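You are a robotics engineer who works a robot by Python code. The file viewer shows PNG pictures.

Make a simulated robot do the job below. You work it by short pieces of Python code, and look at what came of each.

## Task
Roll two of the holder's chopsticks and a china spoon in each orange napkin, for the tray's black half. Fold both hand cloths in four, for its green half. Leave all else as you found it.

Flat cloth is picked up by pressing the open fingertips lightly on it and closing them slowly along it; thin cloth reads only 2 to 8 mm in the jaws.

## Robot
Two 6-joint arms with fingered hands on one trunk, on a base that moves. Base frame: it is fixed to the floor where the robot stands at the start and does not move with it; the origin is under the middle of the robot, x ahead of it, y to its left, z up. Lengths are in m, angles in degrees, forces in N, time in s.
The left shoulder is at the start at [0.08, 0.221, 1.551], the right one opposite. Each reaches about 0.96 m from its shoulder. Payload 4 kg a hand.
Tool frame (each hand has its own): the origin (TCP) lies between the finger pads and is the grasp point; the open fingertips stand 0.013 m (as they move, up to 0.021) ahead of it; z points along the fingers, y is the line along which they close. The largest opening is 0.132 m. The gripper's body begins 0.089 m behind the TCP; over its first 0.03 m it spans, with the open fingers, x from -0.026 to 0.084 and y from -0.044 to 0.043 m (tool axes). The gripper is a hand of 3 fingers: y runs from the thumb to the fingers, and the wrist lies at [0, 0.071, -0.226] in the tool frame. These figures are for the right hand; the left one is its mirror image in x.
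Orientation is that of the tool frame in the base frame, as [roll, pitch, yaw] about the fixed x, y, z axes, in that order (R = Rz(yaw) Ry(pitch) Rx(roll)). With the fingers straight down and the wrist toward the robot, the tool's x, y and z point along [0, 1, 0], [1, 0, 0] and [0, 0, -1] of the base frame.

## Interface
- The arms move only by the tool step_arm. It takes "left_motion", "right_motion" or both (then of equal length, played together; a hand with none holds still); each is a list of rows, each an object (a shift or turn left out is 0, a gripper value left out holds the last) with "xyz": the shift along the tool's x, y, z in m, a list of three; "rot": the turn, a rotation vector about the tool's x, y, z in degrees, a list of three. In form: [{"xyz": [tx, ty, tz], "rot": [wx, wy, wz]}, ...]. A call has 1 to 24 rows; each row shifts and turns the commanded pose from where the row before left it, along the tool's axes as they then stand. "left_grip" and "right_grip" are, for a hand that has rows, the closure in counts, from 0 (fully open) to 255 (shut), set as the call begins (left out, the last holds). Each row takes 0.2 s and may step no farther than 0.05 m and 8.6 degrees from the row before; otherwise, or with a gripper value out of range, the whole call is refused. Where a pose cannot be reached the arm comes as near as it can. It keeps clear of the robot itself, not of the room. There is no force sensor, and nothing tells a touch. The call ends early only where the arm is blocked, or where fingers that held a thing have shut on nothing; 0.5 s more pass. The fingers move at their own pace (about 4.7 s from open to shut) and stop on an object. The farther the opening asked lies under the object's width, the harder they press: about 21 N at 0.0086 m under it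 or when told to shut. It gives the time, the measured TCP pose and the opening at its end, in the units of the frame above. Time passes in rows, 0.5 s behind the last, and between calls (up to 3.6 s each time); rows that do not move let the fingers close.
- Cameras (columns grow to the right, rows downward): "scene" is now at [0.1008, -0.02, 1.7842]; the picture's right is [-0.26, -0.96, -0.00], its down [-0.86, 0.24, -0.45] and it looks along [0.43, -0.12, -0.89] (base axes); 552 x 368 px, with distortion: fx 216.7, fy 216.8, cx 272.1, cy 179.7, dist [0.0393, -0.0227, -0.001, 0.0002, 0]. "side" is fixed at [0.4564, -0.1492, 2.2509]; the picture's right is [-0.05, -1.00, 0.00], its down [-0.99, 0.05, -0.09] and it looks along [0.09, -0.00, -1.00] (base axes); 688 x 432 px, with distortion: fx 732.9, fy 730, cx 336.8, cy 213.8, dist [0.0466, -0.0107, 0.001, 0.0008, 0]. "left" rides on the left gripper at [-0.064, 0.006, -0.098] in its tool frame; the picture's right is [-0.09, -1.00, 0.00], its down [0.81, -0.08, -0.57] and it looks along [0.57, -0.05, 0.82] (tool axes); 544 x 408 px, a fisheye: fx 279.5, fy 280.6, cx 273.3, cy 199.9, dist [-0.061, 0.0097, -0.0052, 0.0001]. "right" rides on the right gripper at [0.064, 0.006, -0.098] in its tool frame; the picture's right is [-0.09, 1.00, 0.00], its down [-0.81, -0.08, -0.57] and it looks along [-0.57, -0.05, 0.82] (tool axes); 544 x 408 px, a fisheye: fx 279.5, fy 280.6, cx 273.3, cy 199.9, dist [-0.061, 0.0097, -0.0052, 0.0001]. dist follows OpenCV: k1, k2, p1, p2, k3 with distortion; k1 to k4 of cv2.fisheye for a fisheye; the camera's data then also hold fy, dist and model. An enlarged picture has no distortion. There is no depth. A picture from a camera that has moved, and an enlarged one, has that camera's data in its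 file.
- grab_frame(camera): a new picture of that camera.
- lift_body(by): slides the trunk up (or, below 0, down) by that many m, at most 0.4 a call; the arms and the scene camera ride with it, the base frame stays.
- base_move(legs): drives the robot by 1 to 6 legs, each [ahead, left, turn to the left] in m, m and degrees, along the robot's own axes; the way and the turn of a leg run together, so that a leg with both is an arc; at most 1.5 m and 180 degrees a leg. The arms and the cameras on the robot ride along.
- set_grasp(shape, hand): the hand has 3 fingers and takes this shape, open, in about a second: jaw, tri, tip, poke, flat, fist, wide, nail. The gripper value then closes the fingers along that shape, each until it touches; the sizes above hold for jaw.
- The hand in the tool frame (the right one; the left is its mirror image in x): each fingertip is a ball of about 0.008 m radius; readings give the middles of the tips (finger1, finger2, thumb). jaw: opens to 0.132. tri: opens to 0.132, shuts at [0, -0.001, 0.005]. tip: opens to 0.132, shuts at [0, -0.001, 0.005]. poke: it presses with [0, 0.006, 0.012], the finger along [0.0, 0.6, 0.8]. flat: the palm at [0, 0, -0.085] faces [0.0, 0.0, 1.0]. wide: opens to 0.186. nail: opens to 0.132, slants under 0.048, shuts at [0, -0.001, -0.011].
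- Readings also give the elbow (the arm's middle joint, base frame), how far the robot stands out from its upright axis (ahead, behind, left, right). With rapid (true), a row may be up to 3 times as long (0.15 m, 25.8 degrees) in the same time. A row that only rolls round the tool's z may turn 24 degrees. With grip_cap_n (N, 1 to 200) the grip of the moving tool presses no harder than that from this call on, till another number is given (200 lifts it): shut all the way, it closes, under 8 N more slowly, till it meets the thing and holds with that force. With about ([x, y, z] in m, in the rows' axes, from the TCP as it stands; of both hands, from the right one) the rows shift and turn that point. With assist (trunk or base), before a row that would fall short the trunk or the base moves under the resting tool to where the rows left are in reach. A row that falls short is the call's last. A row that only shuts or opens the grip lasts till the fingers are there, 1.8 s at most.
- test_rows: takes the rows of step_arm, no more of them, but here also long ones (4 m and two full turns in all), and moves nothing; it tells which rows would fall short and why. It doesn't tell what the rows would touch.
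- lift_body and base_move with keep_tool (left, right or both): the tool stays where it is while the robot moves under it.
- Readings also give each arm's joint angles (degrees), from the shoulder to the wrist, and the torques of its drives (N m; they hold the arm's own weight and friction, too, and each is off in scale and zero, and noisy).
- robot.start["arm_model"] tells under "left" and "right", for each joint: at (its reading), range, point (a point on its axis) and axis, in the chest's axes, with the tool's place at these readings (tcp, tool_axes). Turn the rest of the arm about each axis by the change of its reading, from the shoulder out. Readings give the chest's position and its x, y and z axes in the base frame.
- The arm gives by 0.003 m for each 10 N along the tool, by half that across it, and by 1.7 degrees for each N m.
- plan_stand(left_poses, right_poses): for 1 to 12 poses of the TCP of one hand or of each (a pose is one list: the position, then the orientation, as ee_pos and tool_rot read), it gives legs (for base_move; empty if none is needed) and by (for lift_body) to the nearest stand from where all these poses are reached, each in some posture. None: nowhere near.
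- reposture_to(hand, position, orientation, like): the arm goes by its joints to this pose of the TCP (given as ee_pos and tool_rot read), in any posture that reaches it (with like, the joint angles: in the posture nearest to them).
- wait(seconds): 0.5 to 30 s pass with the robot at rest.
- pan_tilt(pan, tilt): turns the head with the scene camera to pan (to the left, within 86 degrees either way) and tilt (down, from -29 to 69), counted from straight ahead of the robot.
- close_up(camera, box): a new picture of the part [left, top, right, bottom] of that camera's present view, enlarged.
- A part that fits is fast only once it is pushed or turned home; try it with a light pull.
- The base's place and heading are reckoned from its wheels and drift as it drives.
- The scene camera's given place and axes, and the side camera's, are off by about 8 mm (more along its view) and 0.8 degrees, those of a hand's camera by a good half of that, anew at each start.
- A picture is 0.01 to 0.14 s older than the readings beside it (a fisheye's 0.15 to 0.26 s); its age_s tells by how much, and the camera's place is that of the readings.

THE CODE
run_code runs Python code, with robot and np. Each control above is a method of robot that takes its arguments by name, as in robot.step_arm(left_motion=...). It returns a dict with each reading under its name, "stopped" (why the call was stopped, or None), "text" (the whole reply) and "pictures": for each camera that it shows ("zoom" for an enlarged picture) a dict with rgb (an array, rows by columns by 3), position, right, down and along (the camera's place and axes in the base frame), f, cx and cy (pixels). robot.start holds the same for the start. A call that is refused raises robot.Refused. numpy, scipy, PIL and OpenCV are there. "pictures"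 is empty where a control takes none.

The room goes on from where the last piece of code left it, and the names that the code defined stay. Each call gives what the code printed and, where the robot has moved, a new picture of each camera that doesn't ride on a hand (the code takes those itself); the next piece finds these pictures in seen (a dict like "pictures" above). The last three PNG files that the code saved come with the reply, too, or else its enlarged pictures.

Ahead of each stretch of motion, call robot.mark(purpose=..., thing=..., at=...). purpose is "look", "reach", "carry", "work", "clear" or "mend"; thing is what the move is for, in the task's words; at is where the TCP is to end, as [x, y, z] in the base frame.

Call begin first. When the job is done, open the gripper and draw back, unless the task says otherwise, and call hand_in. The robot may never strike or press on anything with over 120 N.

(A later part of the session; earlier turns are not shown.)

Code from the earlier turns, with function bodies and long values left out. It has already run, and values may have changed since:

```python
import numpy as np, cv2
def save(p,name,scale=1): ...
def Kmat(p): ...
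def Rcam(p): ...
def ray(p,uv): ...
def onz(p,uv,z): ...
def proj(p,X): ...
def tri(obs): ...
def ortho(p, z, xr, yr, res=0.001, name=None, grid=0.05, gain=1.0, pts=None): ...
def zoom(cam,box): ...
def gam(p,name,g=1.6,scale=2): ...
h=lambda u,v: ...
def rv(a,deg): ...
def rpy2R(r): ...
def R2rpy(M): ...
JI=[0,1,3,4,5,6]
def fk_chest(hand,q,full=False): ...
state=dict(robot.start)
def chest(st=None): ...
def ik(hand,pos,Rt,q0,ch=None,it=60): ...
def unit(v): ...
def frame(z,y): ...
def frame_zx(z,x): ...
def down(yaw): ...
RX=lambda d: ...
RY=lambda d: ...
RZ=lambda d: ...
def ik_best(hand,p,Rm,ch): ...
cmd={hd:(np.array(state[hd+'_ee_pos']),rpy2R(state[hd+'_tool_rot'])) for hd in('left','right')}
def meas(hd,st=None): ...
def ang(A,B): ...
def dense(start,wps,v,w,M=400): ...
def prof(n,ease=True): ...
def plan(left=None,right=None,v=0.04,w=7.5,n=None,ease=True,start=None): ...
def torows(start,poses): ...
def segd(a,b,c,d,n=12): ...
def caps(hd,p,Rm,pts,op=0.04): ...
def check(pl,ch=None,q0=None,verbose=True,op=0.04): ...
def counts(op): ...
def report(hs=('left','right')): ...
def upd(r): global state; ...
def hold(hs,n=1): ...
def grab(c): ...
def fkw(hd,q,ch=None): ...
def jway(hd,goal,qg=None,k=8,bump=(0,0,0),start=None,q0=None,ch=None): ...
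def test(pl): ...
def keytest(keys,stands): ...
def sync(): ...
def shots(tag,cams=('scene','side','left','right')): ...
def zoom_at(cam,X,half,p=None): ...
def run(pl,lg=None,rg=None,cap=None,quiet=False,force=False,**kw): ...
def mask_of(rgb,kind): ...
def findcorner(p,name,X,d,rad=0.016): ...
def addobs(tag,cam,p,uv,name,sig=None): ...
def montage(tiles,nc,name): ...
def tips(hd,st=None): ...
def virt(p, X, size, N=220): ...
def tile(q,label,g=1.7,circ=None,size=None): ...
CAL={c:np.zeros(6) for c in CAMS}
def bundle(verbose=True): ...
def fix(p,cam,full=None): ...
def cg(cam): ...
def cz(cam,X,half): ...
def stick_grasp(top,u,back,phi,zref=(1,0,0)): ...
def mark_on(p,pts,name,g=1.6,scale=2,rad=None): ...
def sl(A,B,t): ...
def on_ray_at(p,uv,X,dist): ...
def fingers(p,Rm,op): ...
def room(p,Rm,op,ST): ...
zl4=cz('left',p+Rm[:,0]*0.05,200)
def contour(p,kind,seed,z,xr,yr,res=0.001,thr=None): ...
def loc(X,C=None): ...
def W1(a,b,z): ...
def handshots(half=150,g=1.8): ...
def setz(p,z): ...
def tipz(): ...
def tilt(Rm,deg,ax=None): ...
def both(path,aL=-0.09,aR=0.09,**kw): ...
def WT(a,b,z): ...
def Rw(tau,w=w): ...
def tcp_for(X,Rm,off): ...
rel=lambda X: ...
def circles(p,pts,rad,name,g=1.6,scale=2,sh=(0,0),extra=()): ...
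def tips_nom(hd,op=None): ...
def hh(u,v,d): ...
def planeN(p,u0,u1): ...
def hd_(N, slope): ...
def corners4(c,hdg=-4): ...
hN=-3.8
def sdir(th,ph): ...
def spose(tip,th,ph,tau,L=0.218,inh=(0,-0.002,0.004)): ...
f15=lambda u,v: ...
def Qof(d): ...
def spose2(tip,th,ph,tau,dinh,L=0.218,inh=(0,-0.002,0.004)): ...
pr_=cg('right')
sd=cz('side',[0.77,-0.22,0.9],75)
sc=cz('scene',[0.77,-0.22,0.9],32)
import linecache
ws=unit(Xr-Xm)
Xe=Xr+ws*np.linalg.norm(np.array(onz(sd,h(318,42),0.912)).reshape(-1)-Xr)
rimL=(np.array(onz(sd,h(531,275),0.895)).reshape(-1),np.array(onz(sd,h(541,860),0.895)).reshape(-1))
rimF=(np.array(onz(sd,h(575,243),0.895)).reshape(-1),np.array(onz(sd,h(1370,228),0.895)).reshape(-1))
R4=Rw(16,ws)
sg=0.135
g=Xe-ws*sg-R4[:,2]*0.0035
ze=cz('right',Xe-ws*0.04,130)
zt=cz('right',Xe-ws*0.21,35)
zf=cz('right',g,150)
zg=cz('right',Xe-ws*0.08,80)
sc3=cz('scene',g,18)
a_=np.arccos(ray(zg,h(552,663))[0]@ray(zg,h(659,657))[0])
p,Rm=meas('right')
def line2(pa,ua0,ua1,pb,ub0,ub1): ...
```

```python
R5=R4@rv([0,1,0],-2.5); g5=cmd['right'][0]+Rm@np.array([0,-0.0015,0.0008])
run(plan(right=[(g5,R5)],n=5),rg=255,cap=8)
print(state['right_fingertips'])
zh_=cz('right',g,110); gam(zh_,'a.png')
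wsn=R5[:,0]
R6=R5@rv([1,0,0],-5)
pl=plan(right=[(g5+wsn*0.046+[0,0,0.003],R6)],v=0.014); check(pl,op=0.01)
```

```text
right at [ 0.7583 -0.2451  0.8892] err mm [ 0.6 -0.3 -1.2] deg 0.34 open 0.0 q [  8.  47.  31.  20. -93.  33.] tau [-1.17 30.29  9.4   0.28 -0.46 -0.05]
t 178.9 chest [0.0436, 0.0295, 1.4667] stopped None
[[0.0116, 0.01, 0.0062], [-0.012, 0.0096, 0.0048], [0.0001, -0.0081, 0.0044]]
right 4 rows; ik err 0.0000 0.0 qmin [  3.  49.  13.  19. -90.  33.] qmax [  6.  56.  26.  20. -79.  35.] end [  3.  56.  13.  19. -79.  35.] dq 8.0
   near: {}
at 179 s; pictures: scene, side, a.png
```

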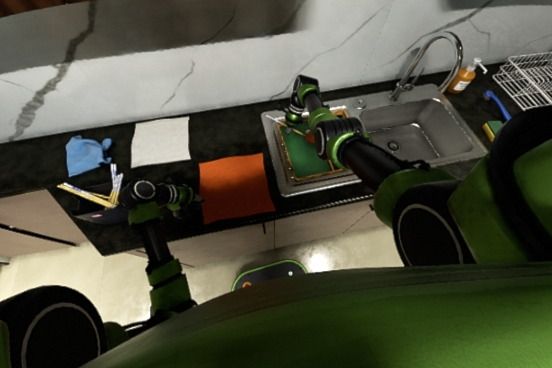

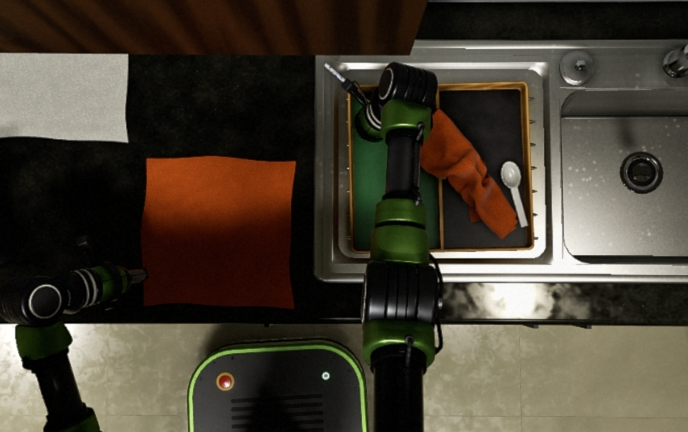

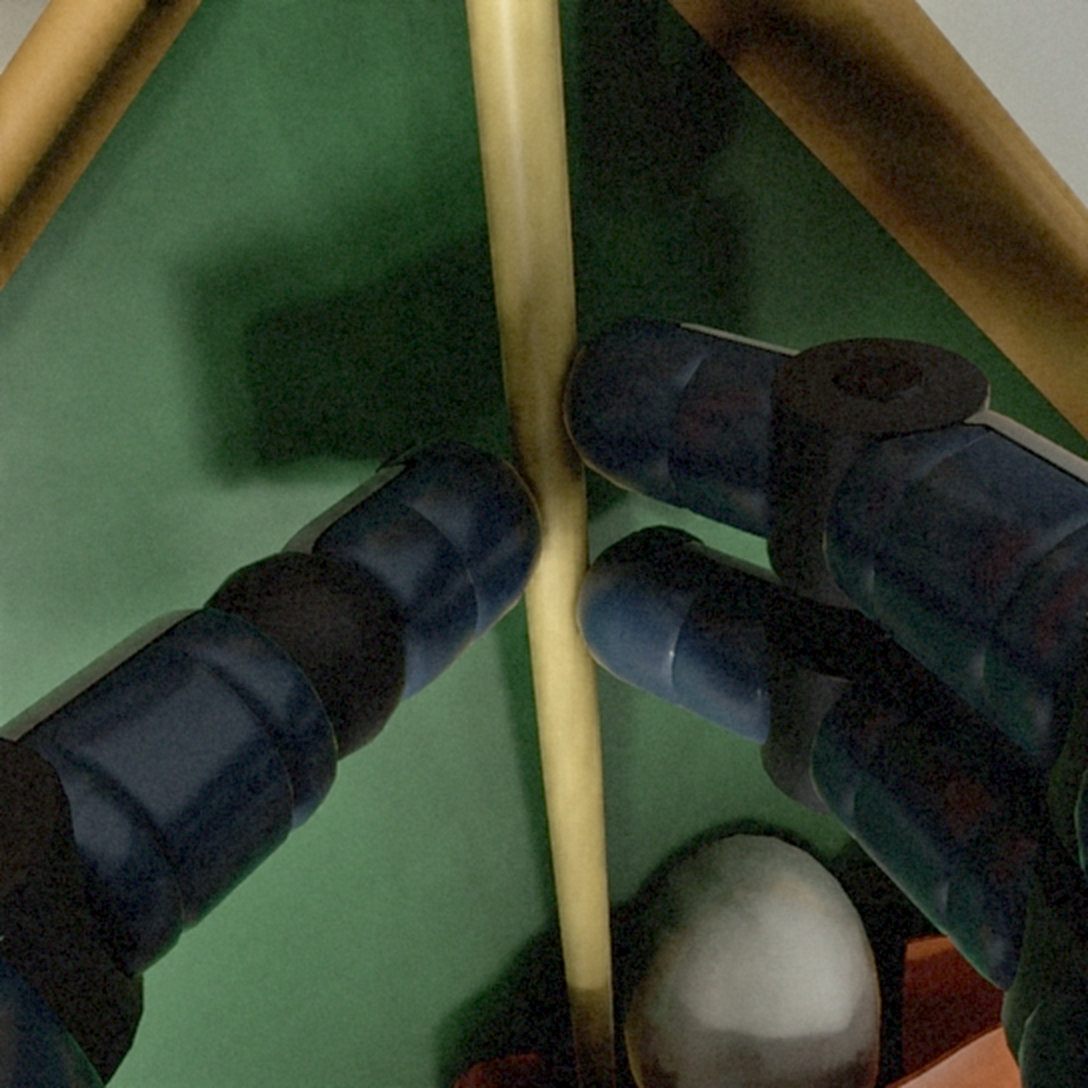

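```python
inh=(0,0.001,0.0055); p,Rm=cmd['right']; tip0=p+Rm@np.array([-0.103,0.001,0.0055]); print(tip0)
hz=sdir(46.6,0)
wp=[spose(tip0+hz*0.018,46.6,17,15,0.103,inh),spose(tip0+hz*0.043+[0,0,0.003],46.6,27,15,0.103,inh),spose(tip0+hz*0.05+[-0.01,0.02,0.05],42,22,18,0.103,inh)]
wp2=[spose((0.60,-0.16,0.945),20,8,12,0.103,inh),spose(W1(-0.119,-0.046,0.05),hN,1,2,0.103,inh),spose(W1(-0.119,-0.044,0.03),hN,1,0,0.103,inh)]
pa=plan(right=wp,v=0.014); check(pa,op=0.01)
print('rim',[round(min(segd(a,b,c,d,20)-r-0.004 for a,b,r in fingers(p,Rm,0.002) for c,d in (rimL,rimF)),3) for p,Rm in pa['right']])
run(pa); print(state['right_fingertips'])
pr_=cg('right'); gam(pr_,'a.png')
```

```text
[ 0.68891494 -0.31927637  0.8714434 ]
right 9 rows; ik err 0.0000 0.0 qmin [  6.  37.  32.  22. -97.  27.] qmax [ 11.  46.  59.  34. -93.  41.] end [  6.  37.  59.  31. -97.  41.] dq 6.0
   near: {}
rim [np.float64(0.01), np.float64(0.014), np.float64(0.016), np.float64(0.02), np.float64(0.025), np.float64(0.032), np.float64(0.04), np.float64(0.047), np.float64(0.05)]
NOTE ['stopped in row 6 (right hand): the held thing left the tool; the commanded pose is now the measured one']
STOPPED stopped in row 6 (right hand): the held thing left the tool; the commanded pose is now the measured one
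right at [ 0.78   -0.2154  0.9342] err mm [ -1.1 -17.1 -30.4] deg 5.86 open 0.0 q [ 10.  37.  52.  34. -96.  31.] tau [-1.79 29.11 11.15  0.75 -0.23  0.03]
t 180.5 chest [0.0439, 0.0296, 1.4666] stopped stopped in row 6 (right hand): the held thing left the tool; the commanded pose is now the measured one
Traceback (most recent call last):
  File "code115", line 7, in <module>
    run(pa); print(state['right_fingertips'])
    ~~~^^^^
  File "code17", line 21, in run
    raise RuntimeError('call ended early')
RuntimeError: call ended early
at 180 s; pictures: scene, side
```

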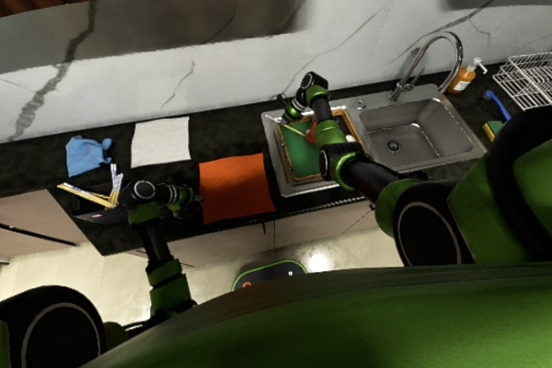

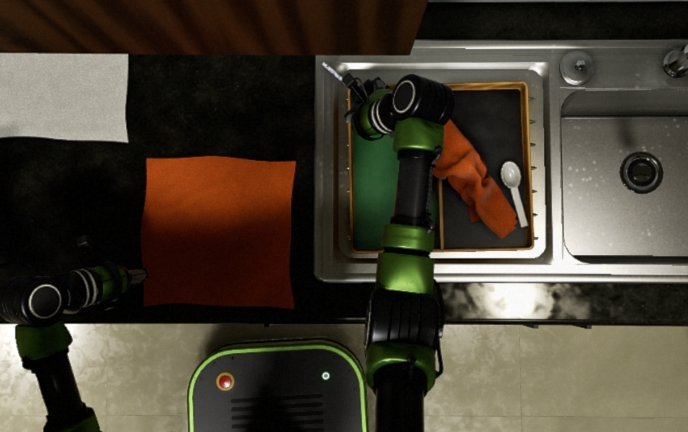

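```python
print(state['right_fingertips'])
z_=cz('right',[0.74,-0.27,0.885],150); gam(z_,'a.png',g=1.8)
zt=cz('right',Xe-ws*0.21,40); gam(zt,'b.png',g=2.6)
sc4=cz('scene',[0.75,-0.25,0.9],30); gam(sc4,'c.png',g=1.4)
```

```text
[[0.0118, 0.0052, 0.0048], [-0.0128, 0.0052, 0.0043], [0.0002, -0.0047, 0.0029]]
at 180 s; pictures: a.png, b.png, c.png
```

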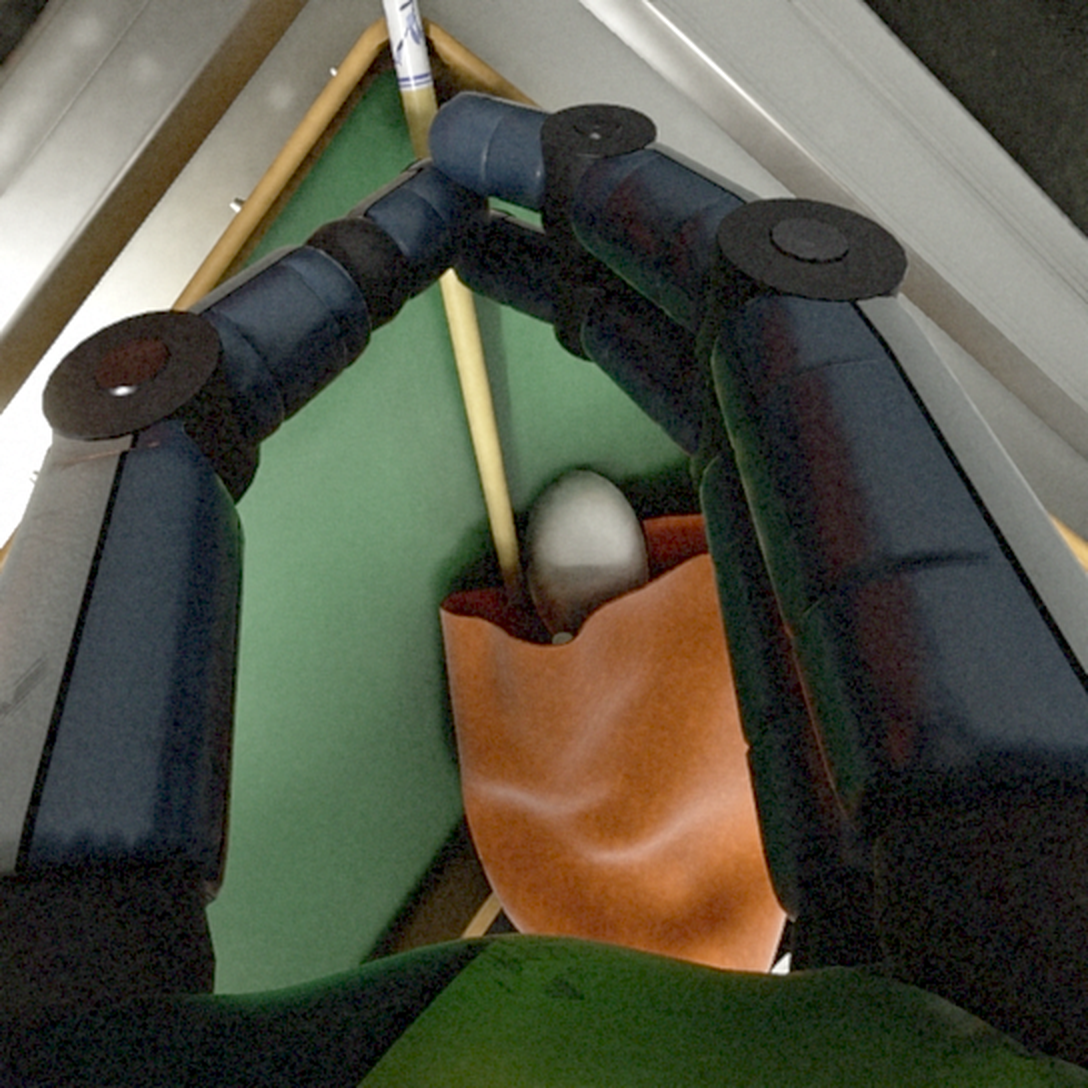

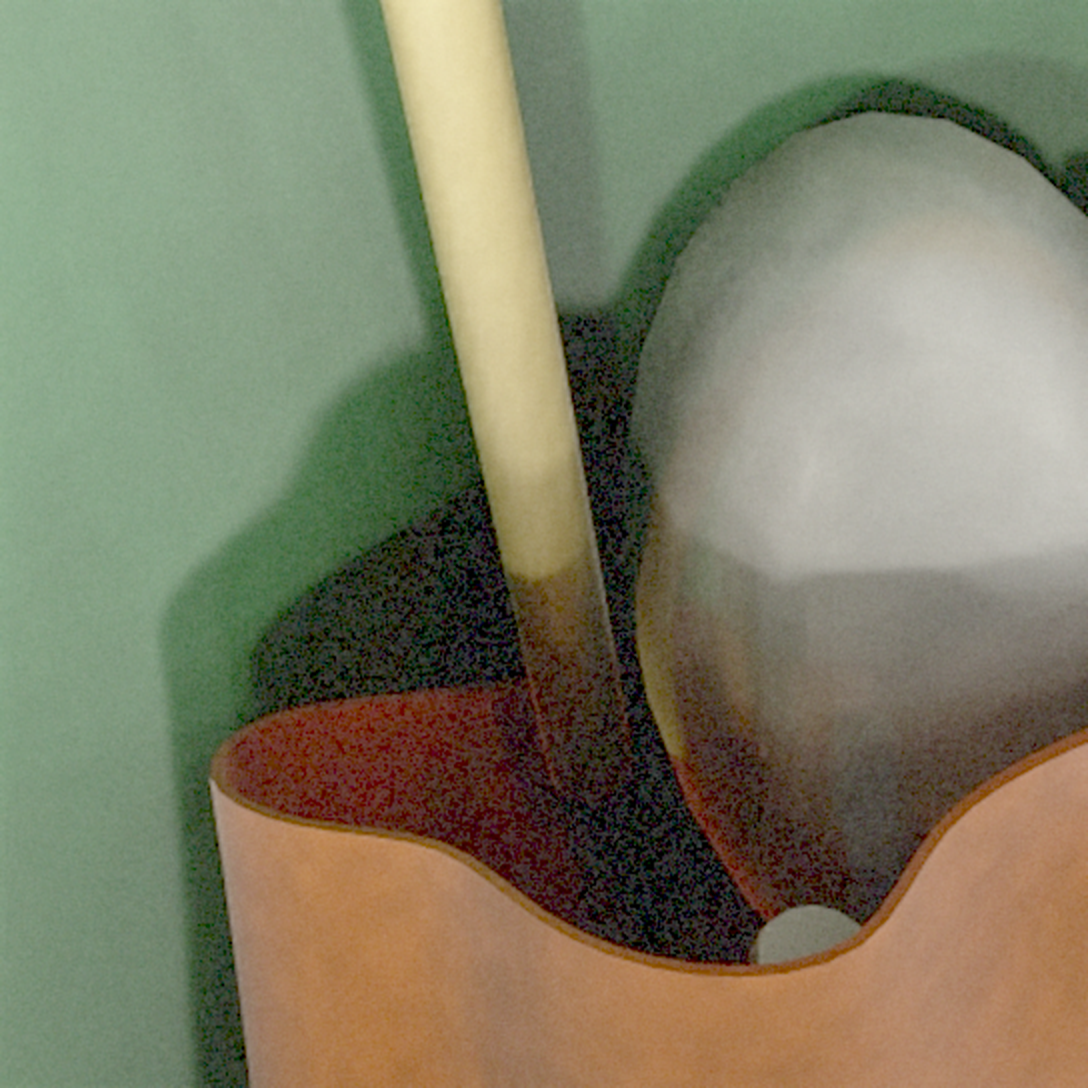

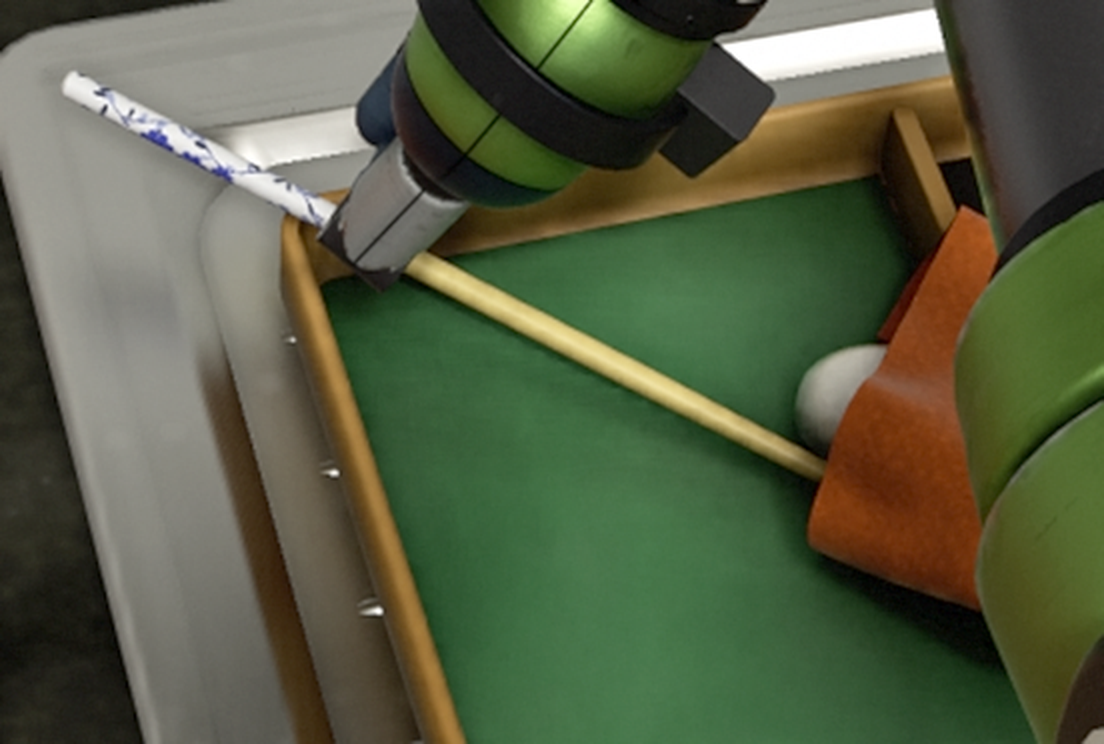

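```python
zk=cz('right',Xe-ws*0.075,70); gam(zk,'a.png',g=1.7)
print(zk['position'],zg['position'],ze['position'])
print(CAL)
```

```text
[ 0.77436532 -0.18445354  1.04714823] [ 0.77248468 -0.19428351  0.99427333] [ 0.76107825 -0.19148522  1.02777855]
{'side': array([-0.00396318, -0.00179886,  0.00164573, -0.00182642,  0.00295014,
        0.00060805]), 'scene': array([-0.00456436,  0.01514636,  0.00730493,  0.00396102, -0.00379211,
        0.00403826]), 'left': array([-0.0006583 ,  0.00547689,  0.01603257, -0.0046054 , -0.00187463,
       -0.00069705]), 'right': array([-5.34671533e-03, -8.84734112e-04, -3.82365470e-05,  7.39897271e-03,
        1.15268838e-02,  3.55704578e-03])}
at 180 s; pictures: a.png
```

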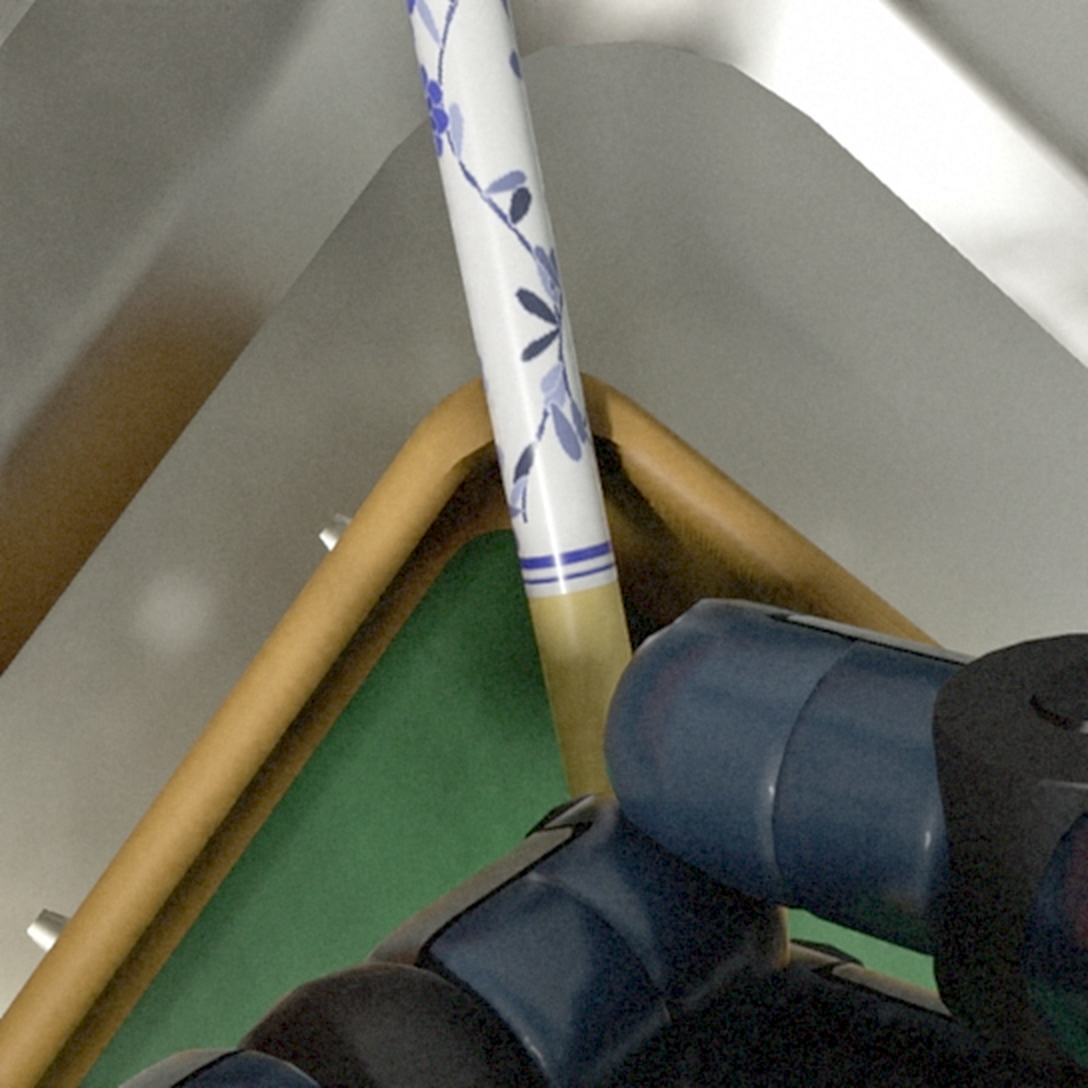

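```python
from scipy import ndimage
def width_ang(p,uv,dirv,half):
    # subpixel edges across the stick at 2x pixel uv, stick direction dirv in picture
    d=np.array(dirv,float); d/=np.linalg.norm(d); n=np.array([d[1],-d[0]]); c=np.array(h(*uv)); t=np.arange(-half,half,0.1)
    im=p['rgb'].astype(float)[...,2]
    prof=np.mean([ndimage.map_coordinates(im,((c+d*s)[None]+t[:,None]*n)[:,::-1].T,order=1) for s in np.arange(-4,4.1,1)],0)
    gr=ndimage.gaussian_filter1d(prof,6,order=1); m=len(t)//2; i0=np.argmax(gr[:m-int(half*3)]); i1=m+int(half*3)+np.argmin(gr[m+int(half*3):])
    r0,r1=ray(p,c+n*t[i0])[0],ray(p,c+n*t[i1])[0]
    return np.arccos(r0@r1),unit(r0+r1),(t[i1]-t[i0])*2
W_=[]
for p_,uv,dv_,hf in ((ze,(629,495),(0.09,1),20),(zg,(597,585),(0.09,1),42),(zk,(562,530),(0.17,1),36)):
    a_,r_,px=width_ang(p_,uv,dv_,hf); W_.append((a_,r_,p_['position'])); print(round(px,1),a_,r_.round(3))
for dia in (0.0066,0.0069,0.0072,0.0075):
    print(dia,[ (o+r_*dia/a_).round(4).tolist() for a_,r_,o in W_])
print(tri([(zg,h(497,521)),(zk,h(495,530))]),tri([(zg,h(497,521)),(ze,h(583,472))]),tri([(zk,h(495,530)),(ze,h(583,472))]))
```

```text
45.8 0.048987419008078986 [ 0.275 -0.096 -0.957]
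109.6 0.0660443346335705 [ 0.254 -0.082 -0.964]
91.6 0.04510357096870939 [ 0.189 -0.086 -0.978]
0.0066 [[0.7982, -0.2044, 0.8989], [0.7979, -0.2024, 0.898], [0.802, -0.197, 0.904]]
0.0069 [[0.7999, -0.205, 0.893], [0.799, -0.2028, 0.8936], [0.8033, -0.1975, 0.8975]]
0.0072 [[0.8015, -0.2056, 0.8872], [0.8002, -0.2032, 0.8892], [0.8045, -0.1981, 0.891]]
0.0075 [[0.8032, -0.2062, 0.8813], [0.8013, -0.2035, 0.8848], [0.8058, -0.1987, 0.8845]]
(array([ 0.80954204, -0.19660332,  0.84515207]), [0.0001, 0.0001]) (array([ 0.78691968, -0.19560048,  0.93429118]), [0.0006, 0.0006]) (array([ 0.80868915, -0.19800425,  0.8511032 ]), [0.0019, 0.0019])
at 180 s; pictures: none, as the robot has not moved
```

```python
print('floor at divider',tri([(sd,h(1308,285)),(sc,h(998,231))]))
print('floor corner',tri([(sd,h(566,309)),(sc,h(479,329))]),tri([(zg,h(497,521)),(sc,h(479,329))]),tri([(zk,h(495,530)),(sc,h(479,329))]))
print('divider top',tri([(sd,h(1340,241)),(sc,h(1019,169))]))
print('napkin corner on divider',tri([(sd,h(1356,445)),(sc,h(1080,258))]))
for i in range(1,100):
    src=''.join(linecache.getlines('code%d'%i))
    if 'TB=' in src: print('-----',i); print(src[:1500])
```

```text
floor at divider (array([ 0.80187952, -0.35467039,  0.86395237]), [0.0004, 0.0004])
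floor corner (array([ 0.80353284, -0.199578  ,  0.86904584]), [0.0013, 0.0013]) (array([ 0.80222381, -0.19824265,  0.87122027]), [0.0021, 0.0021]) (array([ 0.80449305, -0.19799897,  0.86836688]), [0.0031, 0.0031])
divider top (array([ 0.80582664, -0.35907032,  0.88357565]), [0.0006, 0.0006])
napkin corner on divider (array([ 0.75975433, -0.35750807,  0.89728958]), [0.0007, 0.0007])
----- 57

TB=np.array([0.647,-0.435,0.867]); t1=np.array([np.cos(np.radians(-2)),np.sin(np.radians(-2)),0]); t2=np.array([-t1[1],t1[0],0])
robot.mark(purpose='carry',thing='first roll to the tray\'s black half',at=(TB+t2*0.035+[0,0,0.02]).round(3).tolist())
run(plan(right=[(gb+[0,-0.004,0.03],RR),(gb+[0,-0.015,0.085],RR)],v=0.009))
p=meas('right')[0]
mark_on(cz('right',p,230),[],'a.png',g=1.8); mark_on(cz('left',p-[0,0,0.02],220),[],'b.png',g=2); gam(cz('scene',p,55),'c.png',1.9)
at 180 s; pictures: none, as the robot has not moved
```

```python
gam(zl4,'a.png',g=1.8)
print(zl4['position'],zl4['f'],zh_['f'])
print(robot.start['text'][:1500])
```

```text
[0.68856809 0.07069705 1.00144026] 159.0 619.8
time_s: 0.0
left_ee_pos: [0.7287, 0.2198, 1.0208]
left_tool_rot: [151.4, -0.1, 90.1]
left_opening: 0.1318
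left_shape: jaw
left_fingertips: [[-0.0128, 0.0741, 0.0055], [0.0123, 0.074, 0.0048], [-0.0004, -0.0744, 0.0037]]
left_joint angles: [0.0, 36.9, 0.0, 56.3, 0.0, -104.4, 0.0]
left_joint torques: [-0.64, 18.51, 1.28, 9.76, 0.0, 0.02, 0.0]
left_elbow: [0.335, 0.221, 1.274]
right_ee_pos: [0.3992, -0.6667, 0.9653]
right_tool_rot: [-179.9, 0.0, 90.0]
right_opening: 0.1318
right_shape: jaw
right_fingertips: [[0.0113, 0.0735, 0.0049], [-0.0116, 0.0748, 0.0047], [0.0002, -0.0753, 0.0041]]
right_joint angles: [49.0, 36.6, 0.0, 46.3, -30.8, -108.9, -52.4]
right_joint torques: [-1.24, 28.79, -0.24, 10.03, -0.53, -0.77, 0.08]
right_elbow: [0.247, -0.413, 1.273]
trunk travel left (down, up): [-0.803, 0.037]
robot x, y, heading: [0.0013, 0.0002, -0.1]
stands out: [0.81, 0.29, 0.29, 0.72]
chest position: [0.0047, -0.0019, 1.5507]
chest axes: [[1.0, 0.0, -0.0031], [0.0, 1.0, 0.0012], [0.0031, -0.0012, 1.0]]
head pan, tilt: [-15.3, 63.1]
at 180 s; pictures: a.png
```

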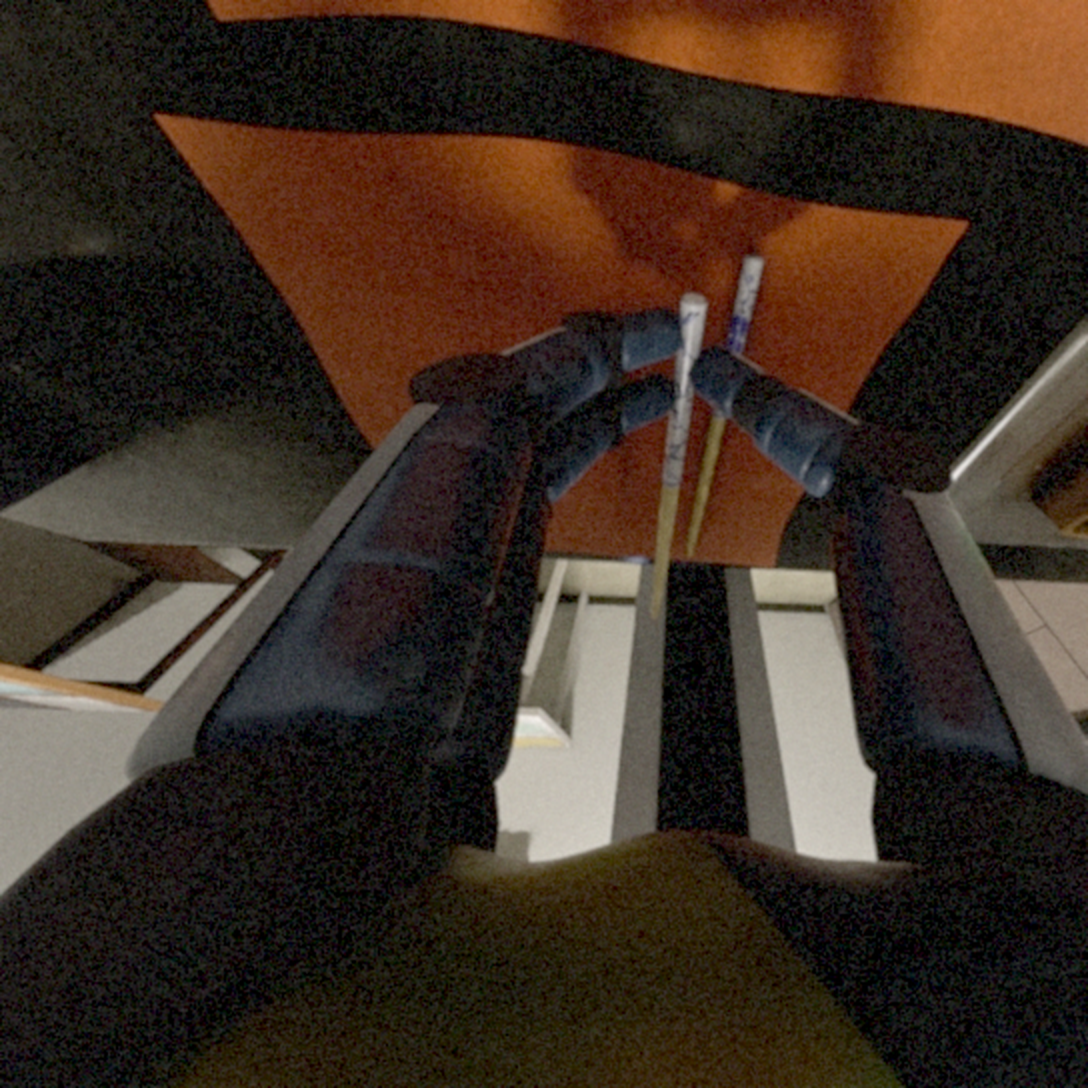

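```python
sd5=cz('side',[0.77,-0.22,0.9],75); gam(sd5,'a.png',g=1.3)
Xe2=np.array(onz(sc4,h(68,82),0.9015)).reshape(-1); Xm2=np.array(onz(sc4,h(820,470),0.873)).reshape(-1); print(Xe2,Xm2)
Xb2=np.array(onz(zk,h(572,592),0.890)).reshape(-1); Xm3=np.array(onz(zt,h(556,575),0.873)).reshape(-1); print(Xb2,Xm3)
ws=unit(Xb2-Xm3); print(ws,np.degrees(np.arctan2(ws[1],ws[0])),np.linalg.norm(Xb2-Xm3)); Xe=Xb2+ws*0.08
rimL=(np.array(onz(sd,h(531,275),0.884)).reshape(-1),np.array(onz(sd,h(541,860),0.884)).reshape(-1)); rimF=(np.array(onz(sd,h(575,243),0.884)).reshape(-1),np.array(onz(sd,h(1370,228),0.884)).reshape(-1))
q0=np.array(state['right_joint angles'],float)
for s_ in (0.03,0.11,0.12,0.13,0.14):
  for tau in ((30,35,40) if s_<0.05 else (16,19,22)):
    Rm=Rw(tau,ws); p=Xe-ws*s_-Rm[:,2]*0.002; q,ep,er,pts=ik('right',p,Rm,q0)
    print(s_,tau,p.round(3),q[JI].round(),'%.4f'%(ep),'rim',round(min(segd(a,b,c,d,20)-r-0.004 for a,b,r in fingers(p,Rm,0.014) for c,d in (rimL,rimF)),4),'floor',round(min(min(a[2],b[2])-r for a,b,r in fingers(p,Rm,0.014))-0.866,4))
```

```text
[ 0.85802578 -0.14618629  0.9015    ] [ 0.70666202 -0.3032338   0.873     ]
[ 0.80112009 -0.20149434  0.89      ] [ 0.70544478 -0.30079854  0.873     ]
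[0.68861303 0.71473154 0.12235571] 46.06624383594177 0.13893916442671886
0.03 30 [ 0.835 -0.165  0.898] [ -4.  58.   9.  13. -69.  42.] 0.0215 rim 0.0197 floor 0.0117
0.03 35 [ 0.835 -0.165  0.898] [ -5.  47.  30.   9. -75.  46.] 0.0208 rim 0.0201 floor 0.0107
0.03 40 [ 0.834 -0.165  0.898] [ -6.  59.   4.   5. -57.  47.] 0.0069 rim 0.0206 floor 0.0083
0.11 16 [ 0.78  -0.223  0.888] [  5.  62.   2.  20. -78.  30.] 0.0156 rim -0.0038 floor 0.0052
0.11 19 [ 0.78  -0.223  0.888] [  4.  54.  16.  19. -83.  34.] 0.0037 rim -0.0056 floor 0.0044
0.11 22 [ 0.78  -0.223  0.888] [  4.  50.  24.  17. -84.  36.] 0.0000 rim -0.0075 floor 0.0037
0.12 16 [ 0.773 -0.23   0.887] [  6.  53.  17.  20. -86.  33.] 0.0078 rim 0.0005 floor 0.004
0.12 19 [ 0.773 -0.23   0.887] [  5.  53.  18.  18. -84.  33.] 0.0000 rim -0.0017 floor 0.0032
0.12 22 [ 0.773 -0.23   0.887] [  4.  46.  30.  17. -87.  36.] 0.0000 rim -0.0041 floor 0.0025
0.13 16 [ 0.766 -0.237  0.886] [  6.  57.  10.  20. -82.  31.] 0.0022 rim 0.0048 floor 0.0027
0.13 19 [ 0.766 -0.237  0.886] [  6.  48.  27.  18. -88.  34.] 0.0000 rim 0.0021 floor 0.002
0.13 22 [ 0.766 -0.237  0.886] [  5.  44.  35.  17. -89.  36.] 0.0000 rim -0.0007 floor 0.0013
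0.14 16 [ 0.759 -0.244  0.885] [  7.  51.  20.  20. -88.  32.] 0.0000 rim 0.009 floor 0.0015
0.14 19 [ 0.759 -0.244  0.885] [  6.  46.  32.  18. -90.  34.] 0.0000 rim 0.006 floor 0.0008
0.14 22 [ 0.759 -0.244  0.884] [  6.  42.  38.  16. -91.  36.] 0.0000 rim 0.0027 floor 0.0001
at 180 s; pictures: a.png
```

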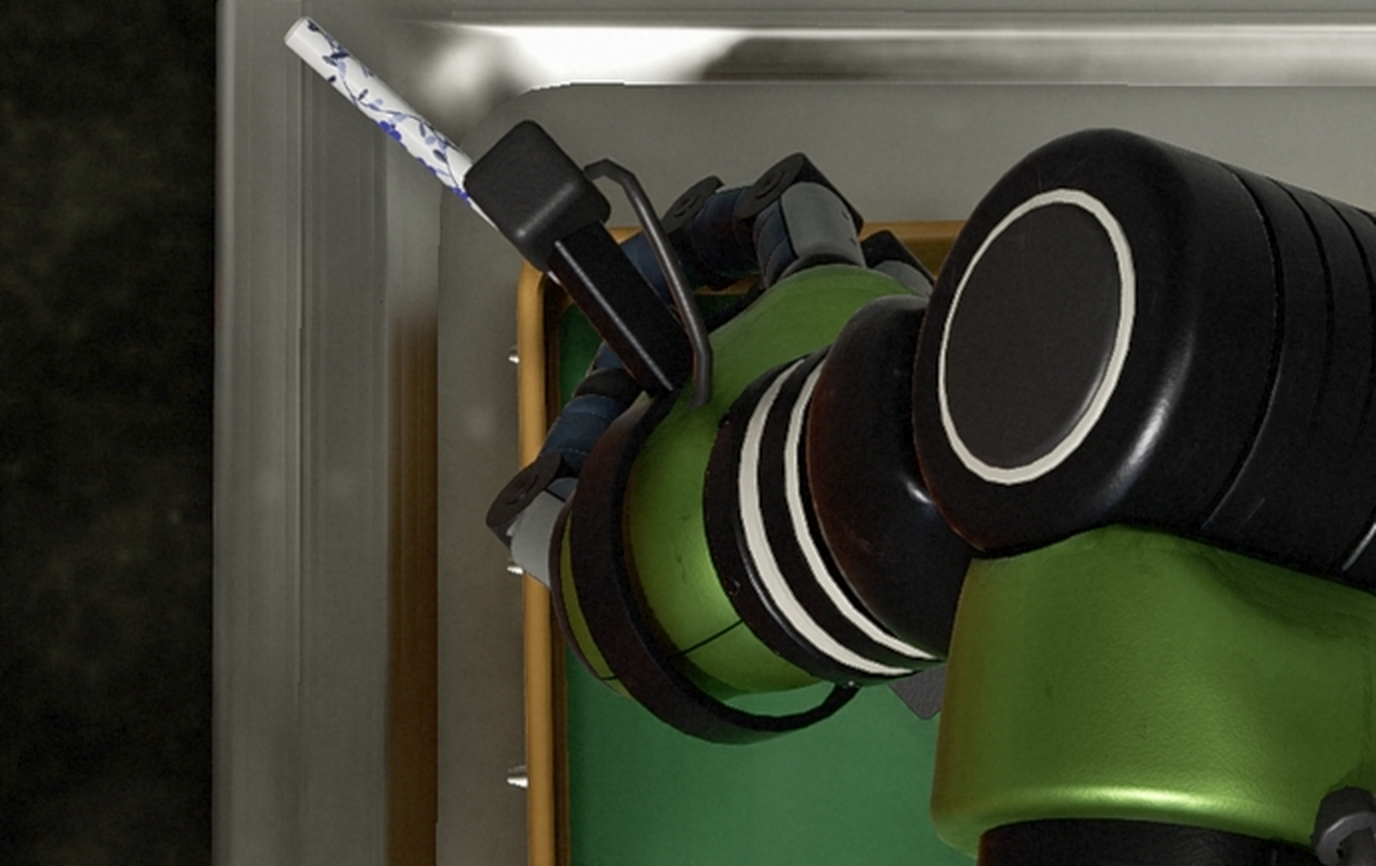

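```python
R4=Rw(16.5,ws); sg=0.138; g=Xe-ws*sg-R4[:,2]*0.002; g=g+[-0.0006,0.0005,0.0006]; print(g)
sync()
pl=plan(right=[(g-R4[:,2]*0.022,R4),(g,R4)],v=0.012,w=6); check(pl,op=0.016)
run(pl,rg=counts(0.016))
zf=cz('right',g,110); mark_on(zf,[Xe-ws*0.1,Xe-ws*sg,Xe-ws*0.21],'a.png')
sc3=cz('scene',g,18); circles(sc3,tips('right'),0.008,'c.png',g=1.3,extra=[(Xe-ws*(sg+0.03),0.003)])
```

```text
[ 0.76000868 -0.24222362  0.8854066 ]
right 8 rows; ik err 0.0000 0.0 qmin [  7.  38.  23.  19. -99.  31.] qmax [ 10.  50.  50.  33. -89.  36.] end [  7.  50.  23.  19. -89.  32.] dq 8.0
   near: {}
right at [ 0.7595 -0.2422  0.8857] err mm [-0.5  0.   0.3] deg 0.35 open 0.0161 q [  7.  47.  29.  19. -92.  34.] tau [-1.420e+00  3.149e+01  1.007e+01  2.800e-01 -6.700e-01  1.000e-02]
t 183.2 chest [0.0442, 0.0293, 1.4666] stopped None
at 183 s; pictures: scene, side, a.png, c.png
```

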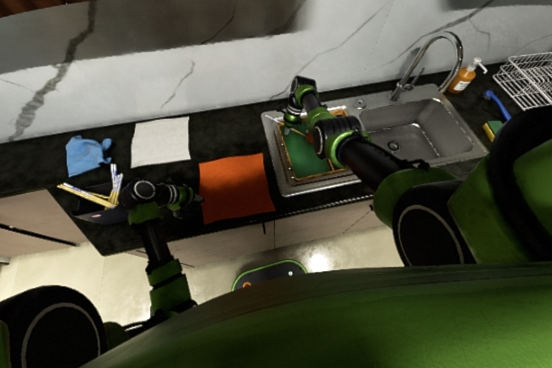

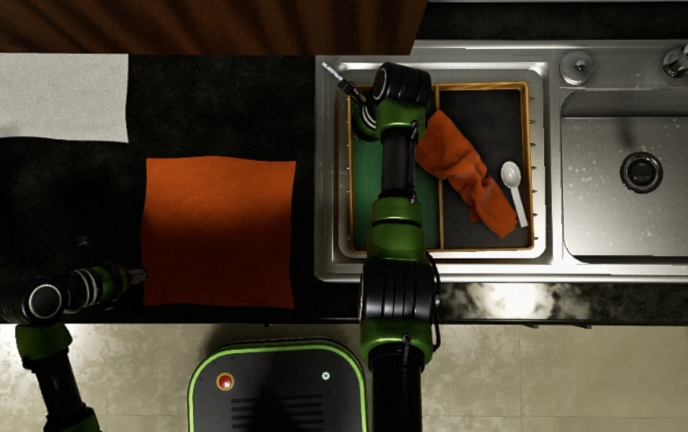

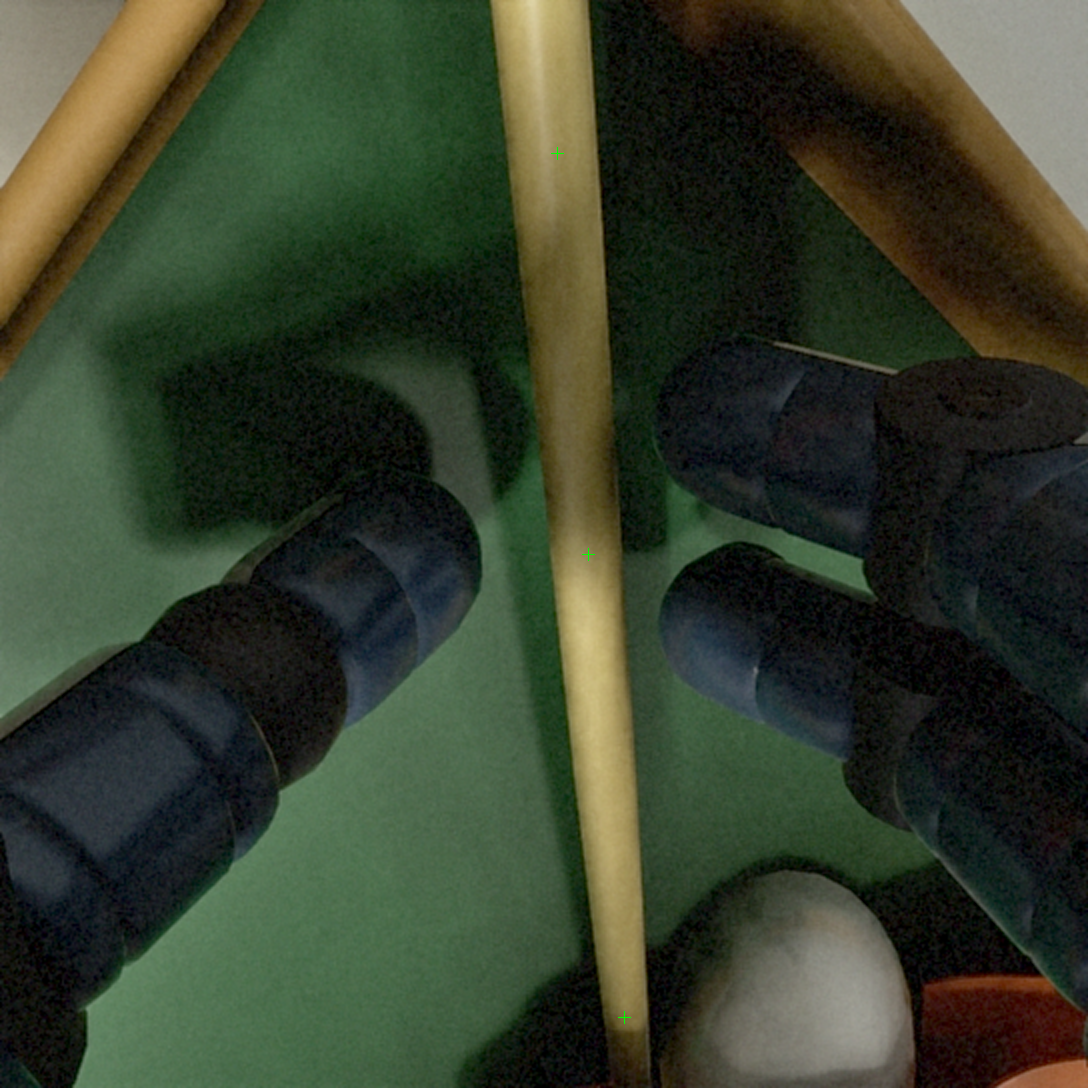

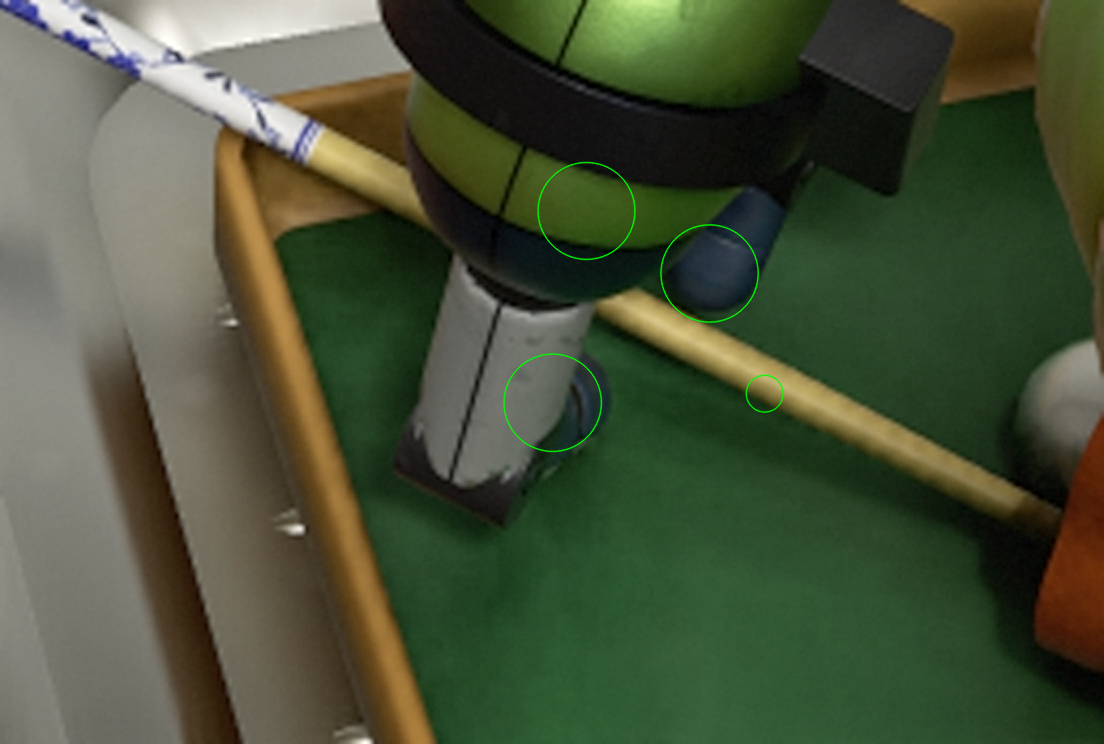

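```python
g5=g+R4@np.array([0,0.0008,0.0016])
run(plan(right=[(g5,R4)],n=4),rg=255,cap=10)
print(state['right_fingertips'])
zh2=cz('right',g,110); gam(zh2,'a.png')
```

```text
right at [ 0.7613 -0.2428  0.8844] err mm [0.3 0.2 0.3] deg 0.25 open 0.0031 q [  7.  48.  26.  19. -90.  33.] tau [-1.480e+00  3.294e+01  9.190e+00  3.100e-01 -4.300e-01 -1.000e-02]
t 185.2 chest [0.0442, 0.0293, 1.4666] stopped None
[[0.0123, 0.0101, 0.0056], [-0.0125, 0.0086, 0.0045], [0.0001, -0.01, 0.0039]]
at 185 s; pictures: scene, side, a.png
```

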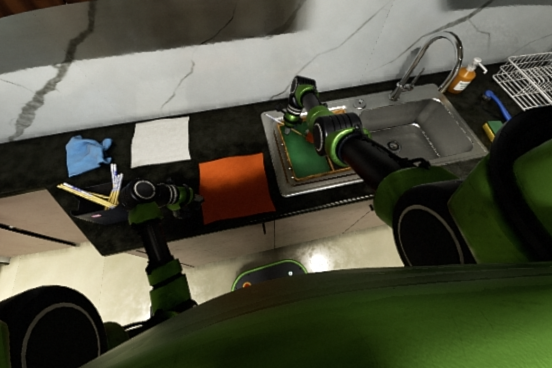

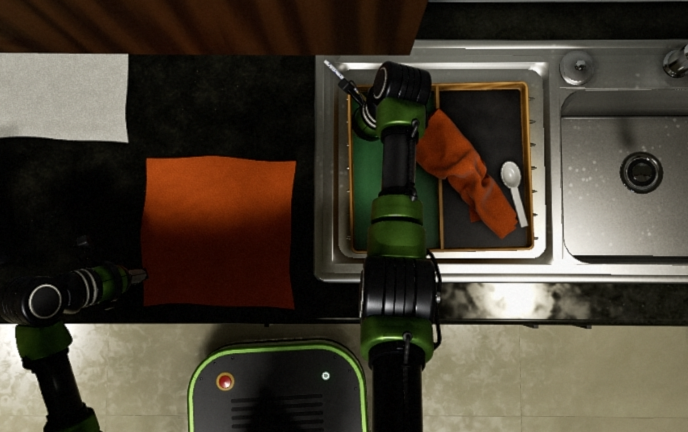

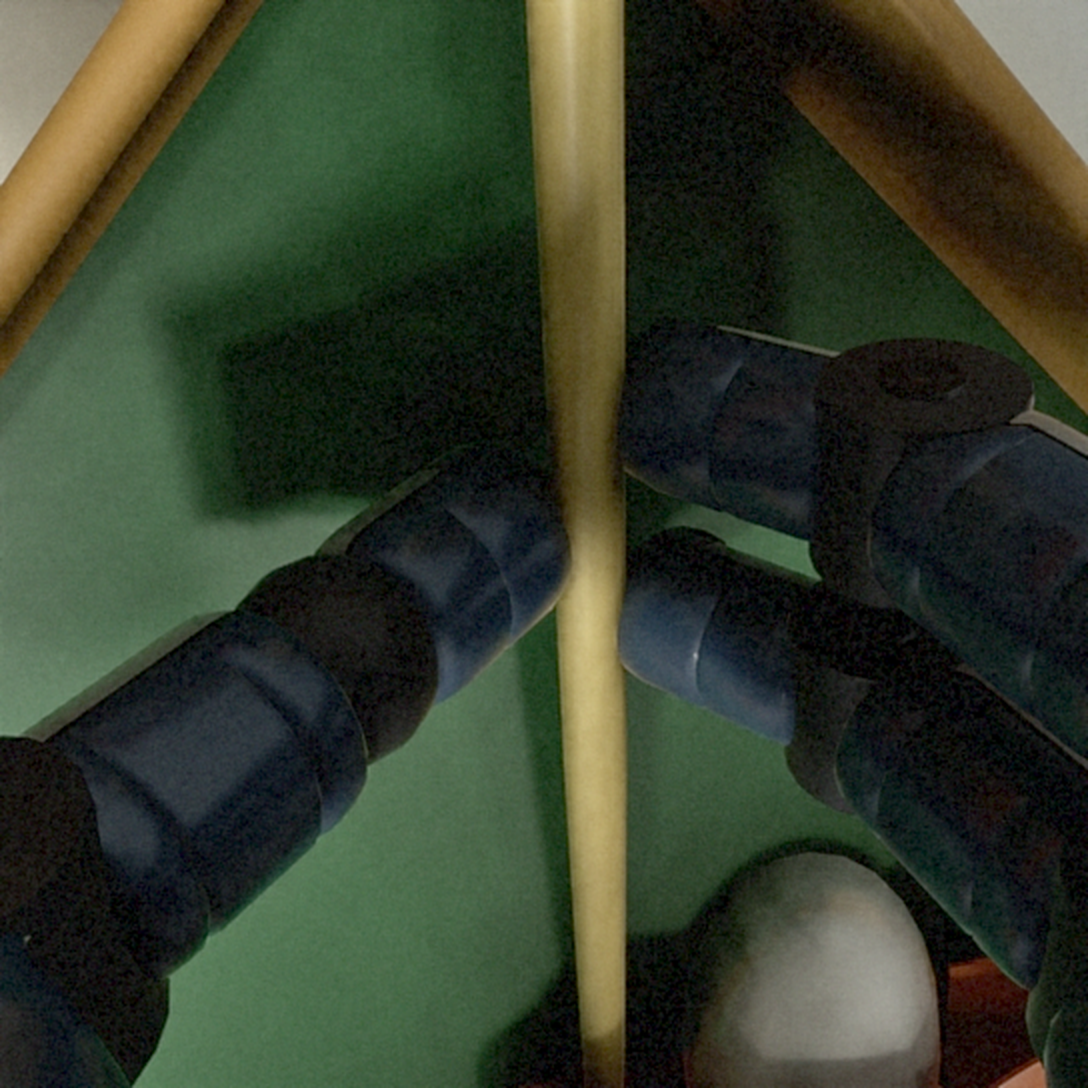

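```python
inh=(0,0.0,0.004); p,Rm=cmd['right']; tip0=p+Rm@np.array([-0.100,0.0,0.004]); print(tip0)
hz=sdir(46.1,0)
wp=[spose(tip0+hz*0.016+[0,0,0.002],46.1,14,16,0.100,inh),spose(tip0+hz*0.038+[0,0,0.006],46.1,22,16,0.100,inh),spose(tip0+hz*0.042+[-0.01,0.02,0.05],42,20,18,0.100,inh)]
pa=plan(right=wp,v=0.012,w=5); check(pa,op=0.01)
print('rim',[round(min(segd(a,b,c,d,20)-r-0.004 for a,b,r in fingers(p,Rm,0.002) for c,d in (rimL,rimF)),3) for p,Rm in pa['right']])
run(pa); print(state['right_fingertips'])
pr_=cg('right'); gam(pr_,'a.png')
```

```text
[ 0.69328168 -0.31487941  0.86806749]
right 10 rows; ik err 0.0000 0.0 qmin [  6.  38.  25.  21. -97.  29.] qmax [  9.  49.  56.  31. -89.  41.] end [  6.  38.  56.  29. -97.  41.] dq 6.0
   near: {}
rim [np.float64(0.011), np.float64(0.014), np.float64(0.016), np.float64(0.018), np.float64(0.023), np.float64(0.028), np.float64(0.036), np.float64(0.044), np.float64(0.05), np.float64(0.053)]
right at [ 0.7806 -0.2014  0.9553] err mm [ 0.2  0.3 -0.5] deg 0.46 open 0.0031 q [  6.  37.  58.  30. -98.  41.] tau [-1.07 30.23 10.32  0.47 -0.28 -0.07]
t 188.4 chest [0.044, 0.0294, 1.4666] stopped None
[[0.0123, 0.0101, 0.0056], [-0.0125, 0.0086, 0.0045], [0.0001, -0.01, 0.0039]]
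at 188 s; pictures: scene, side, a.png
```

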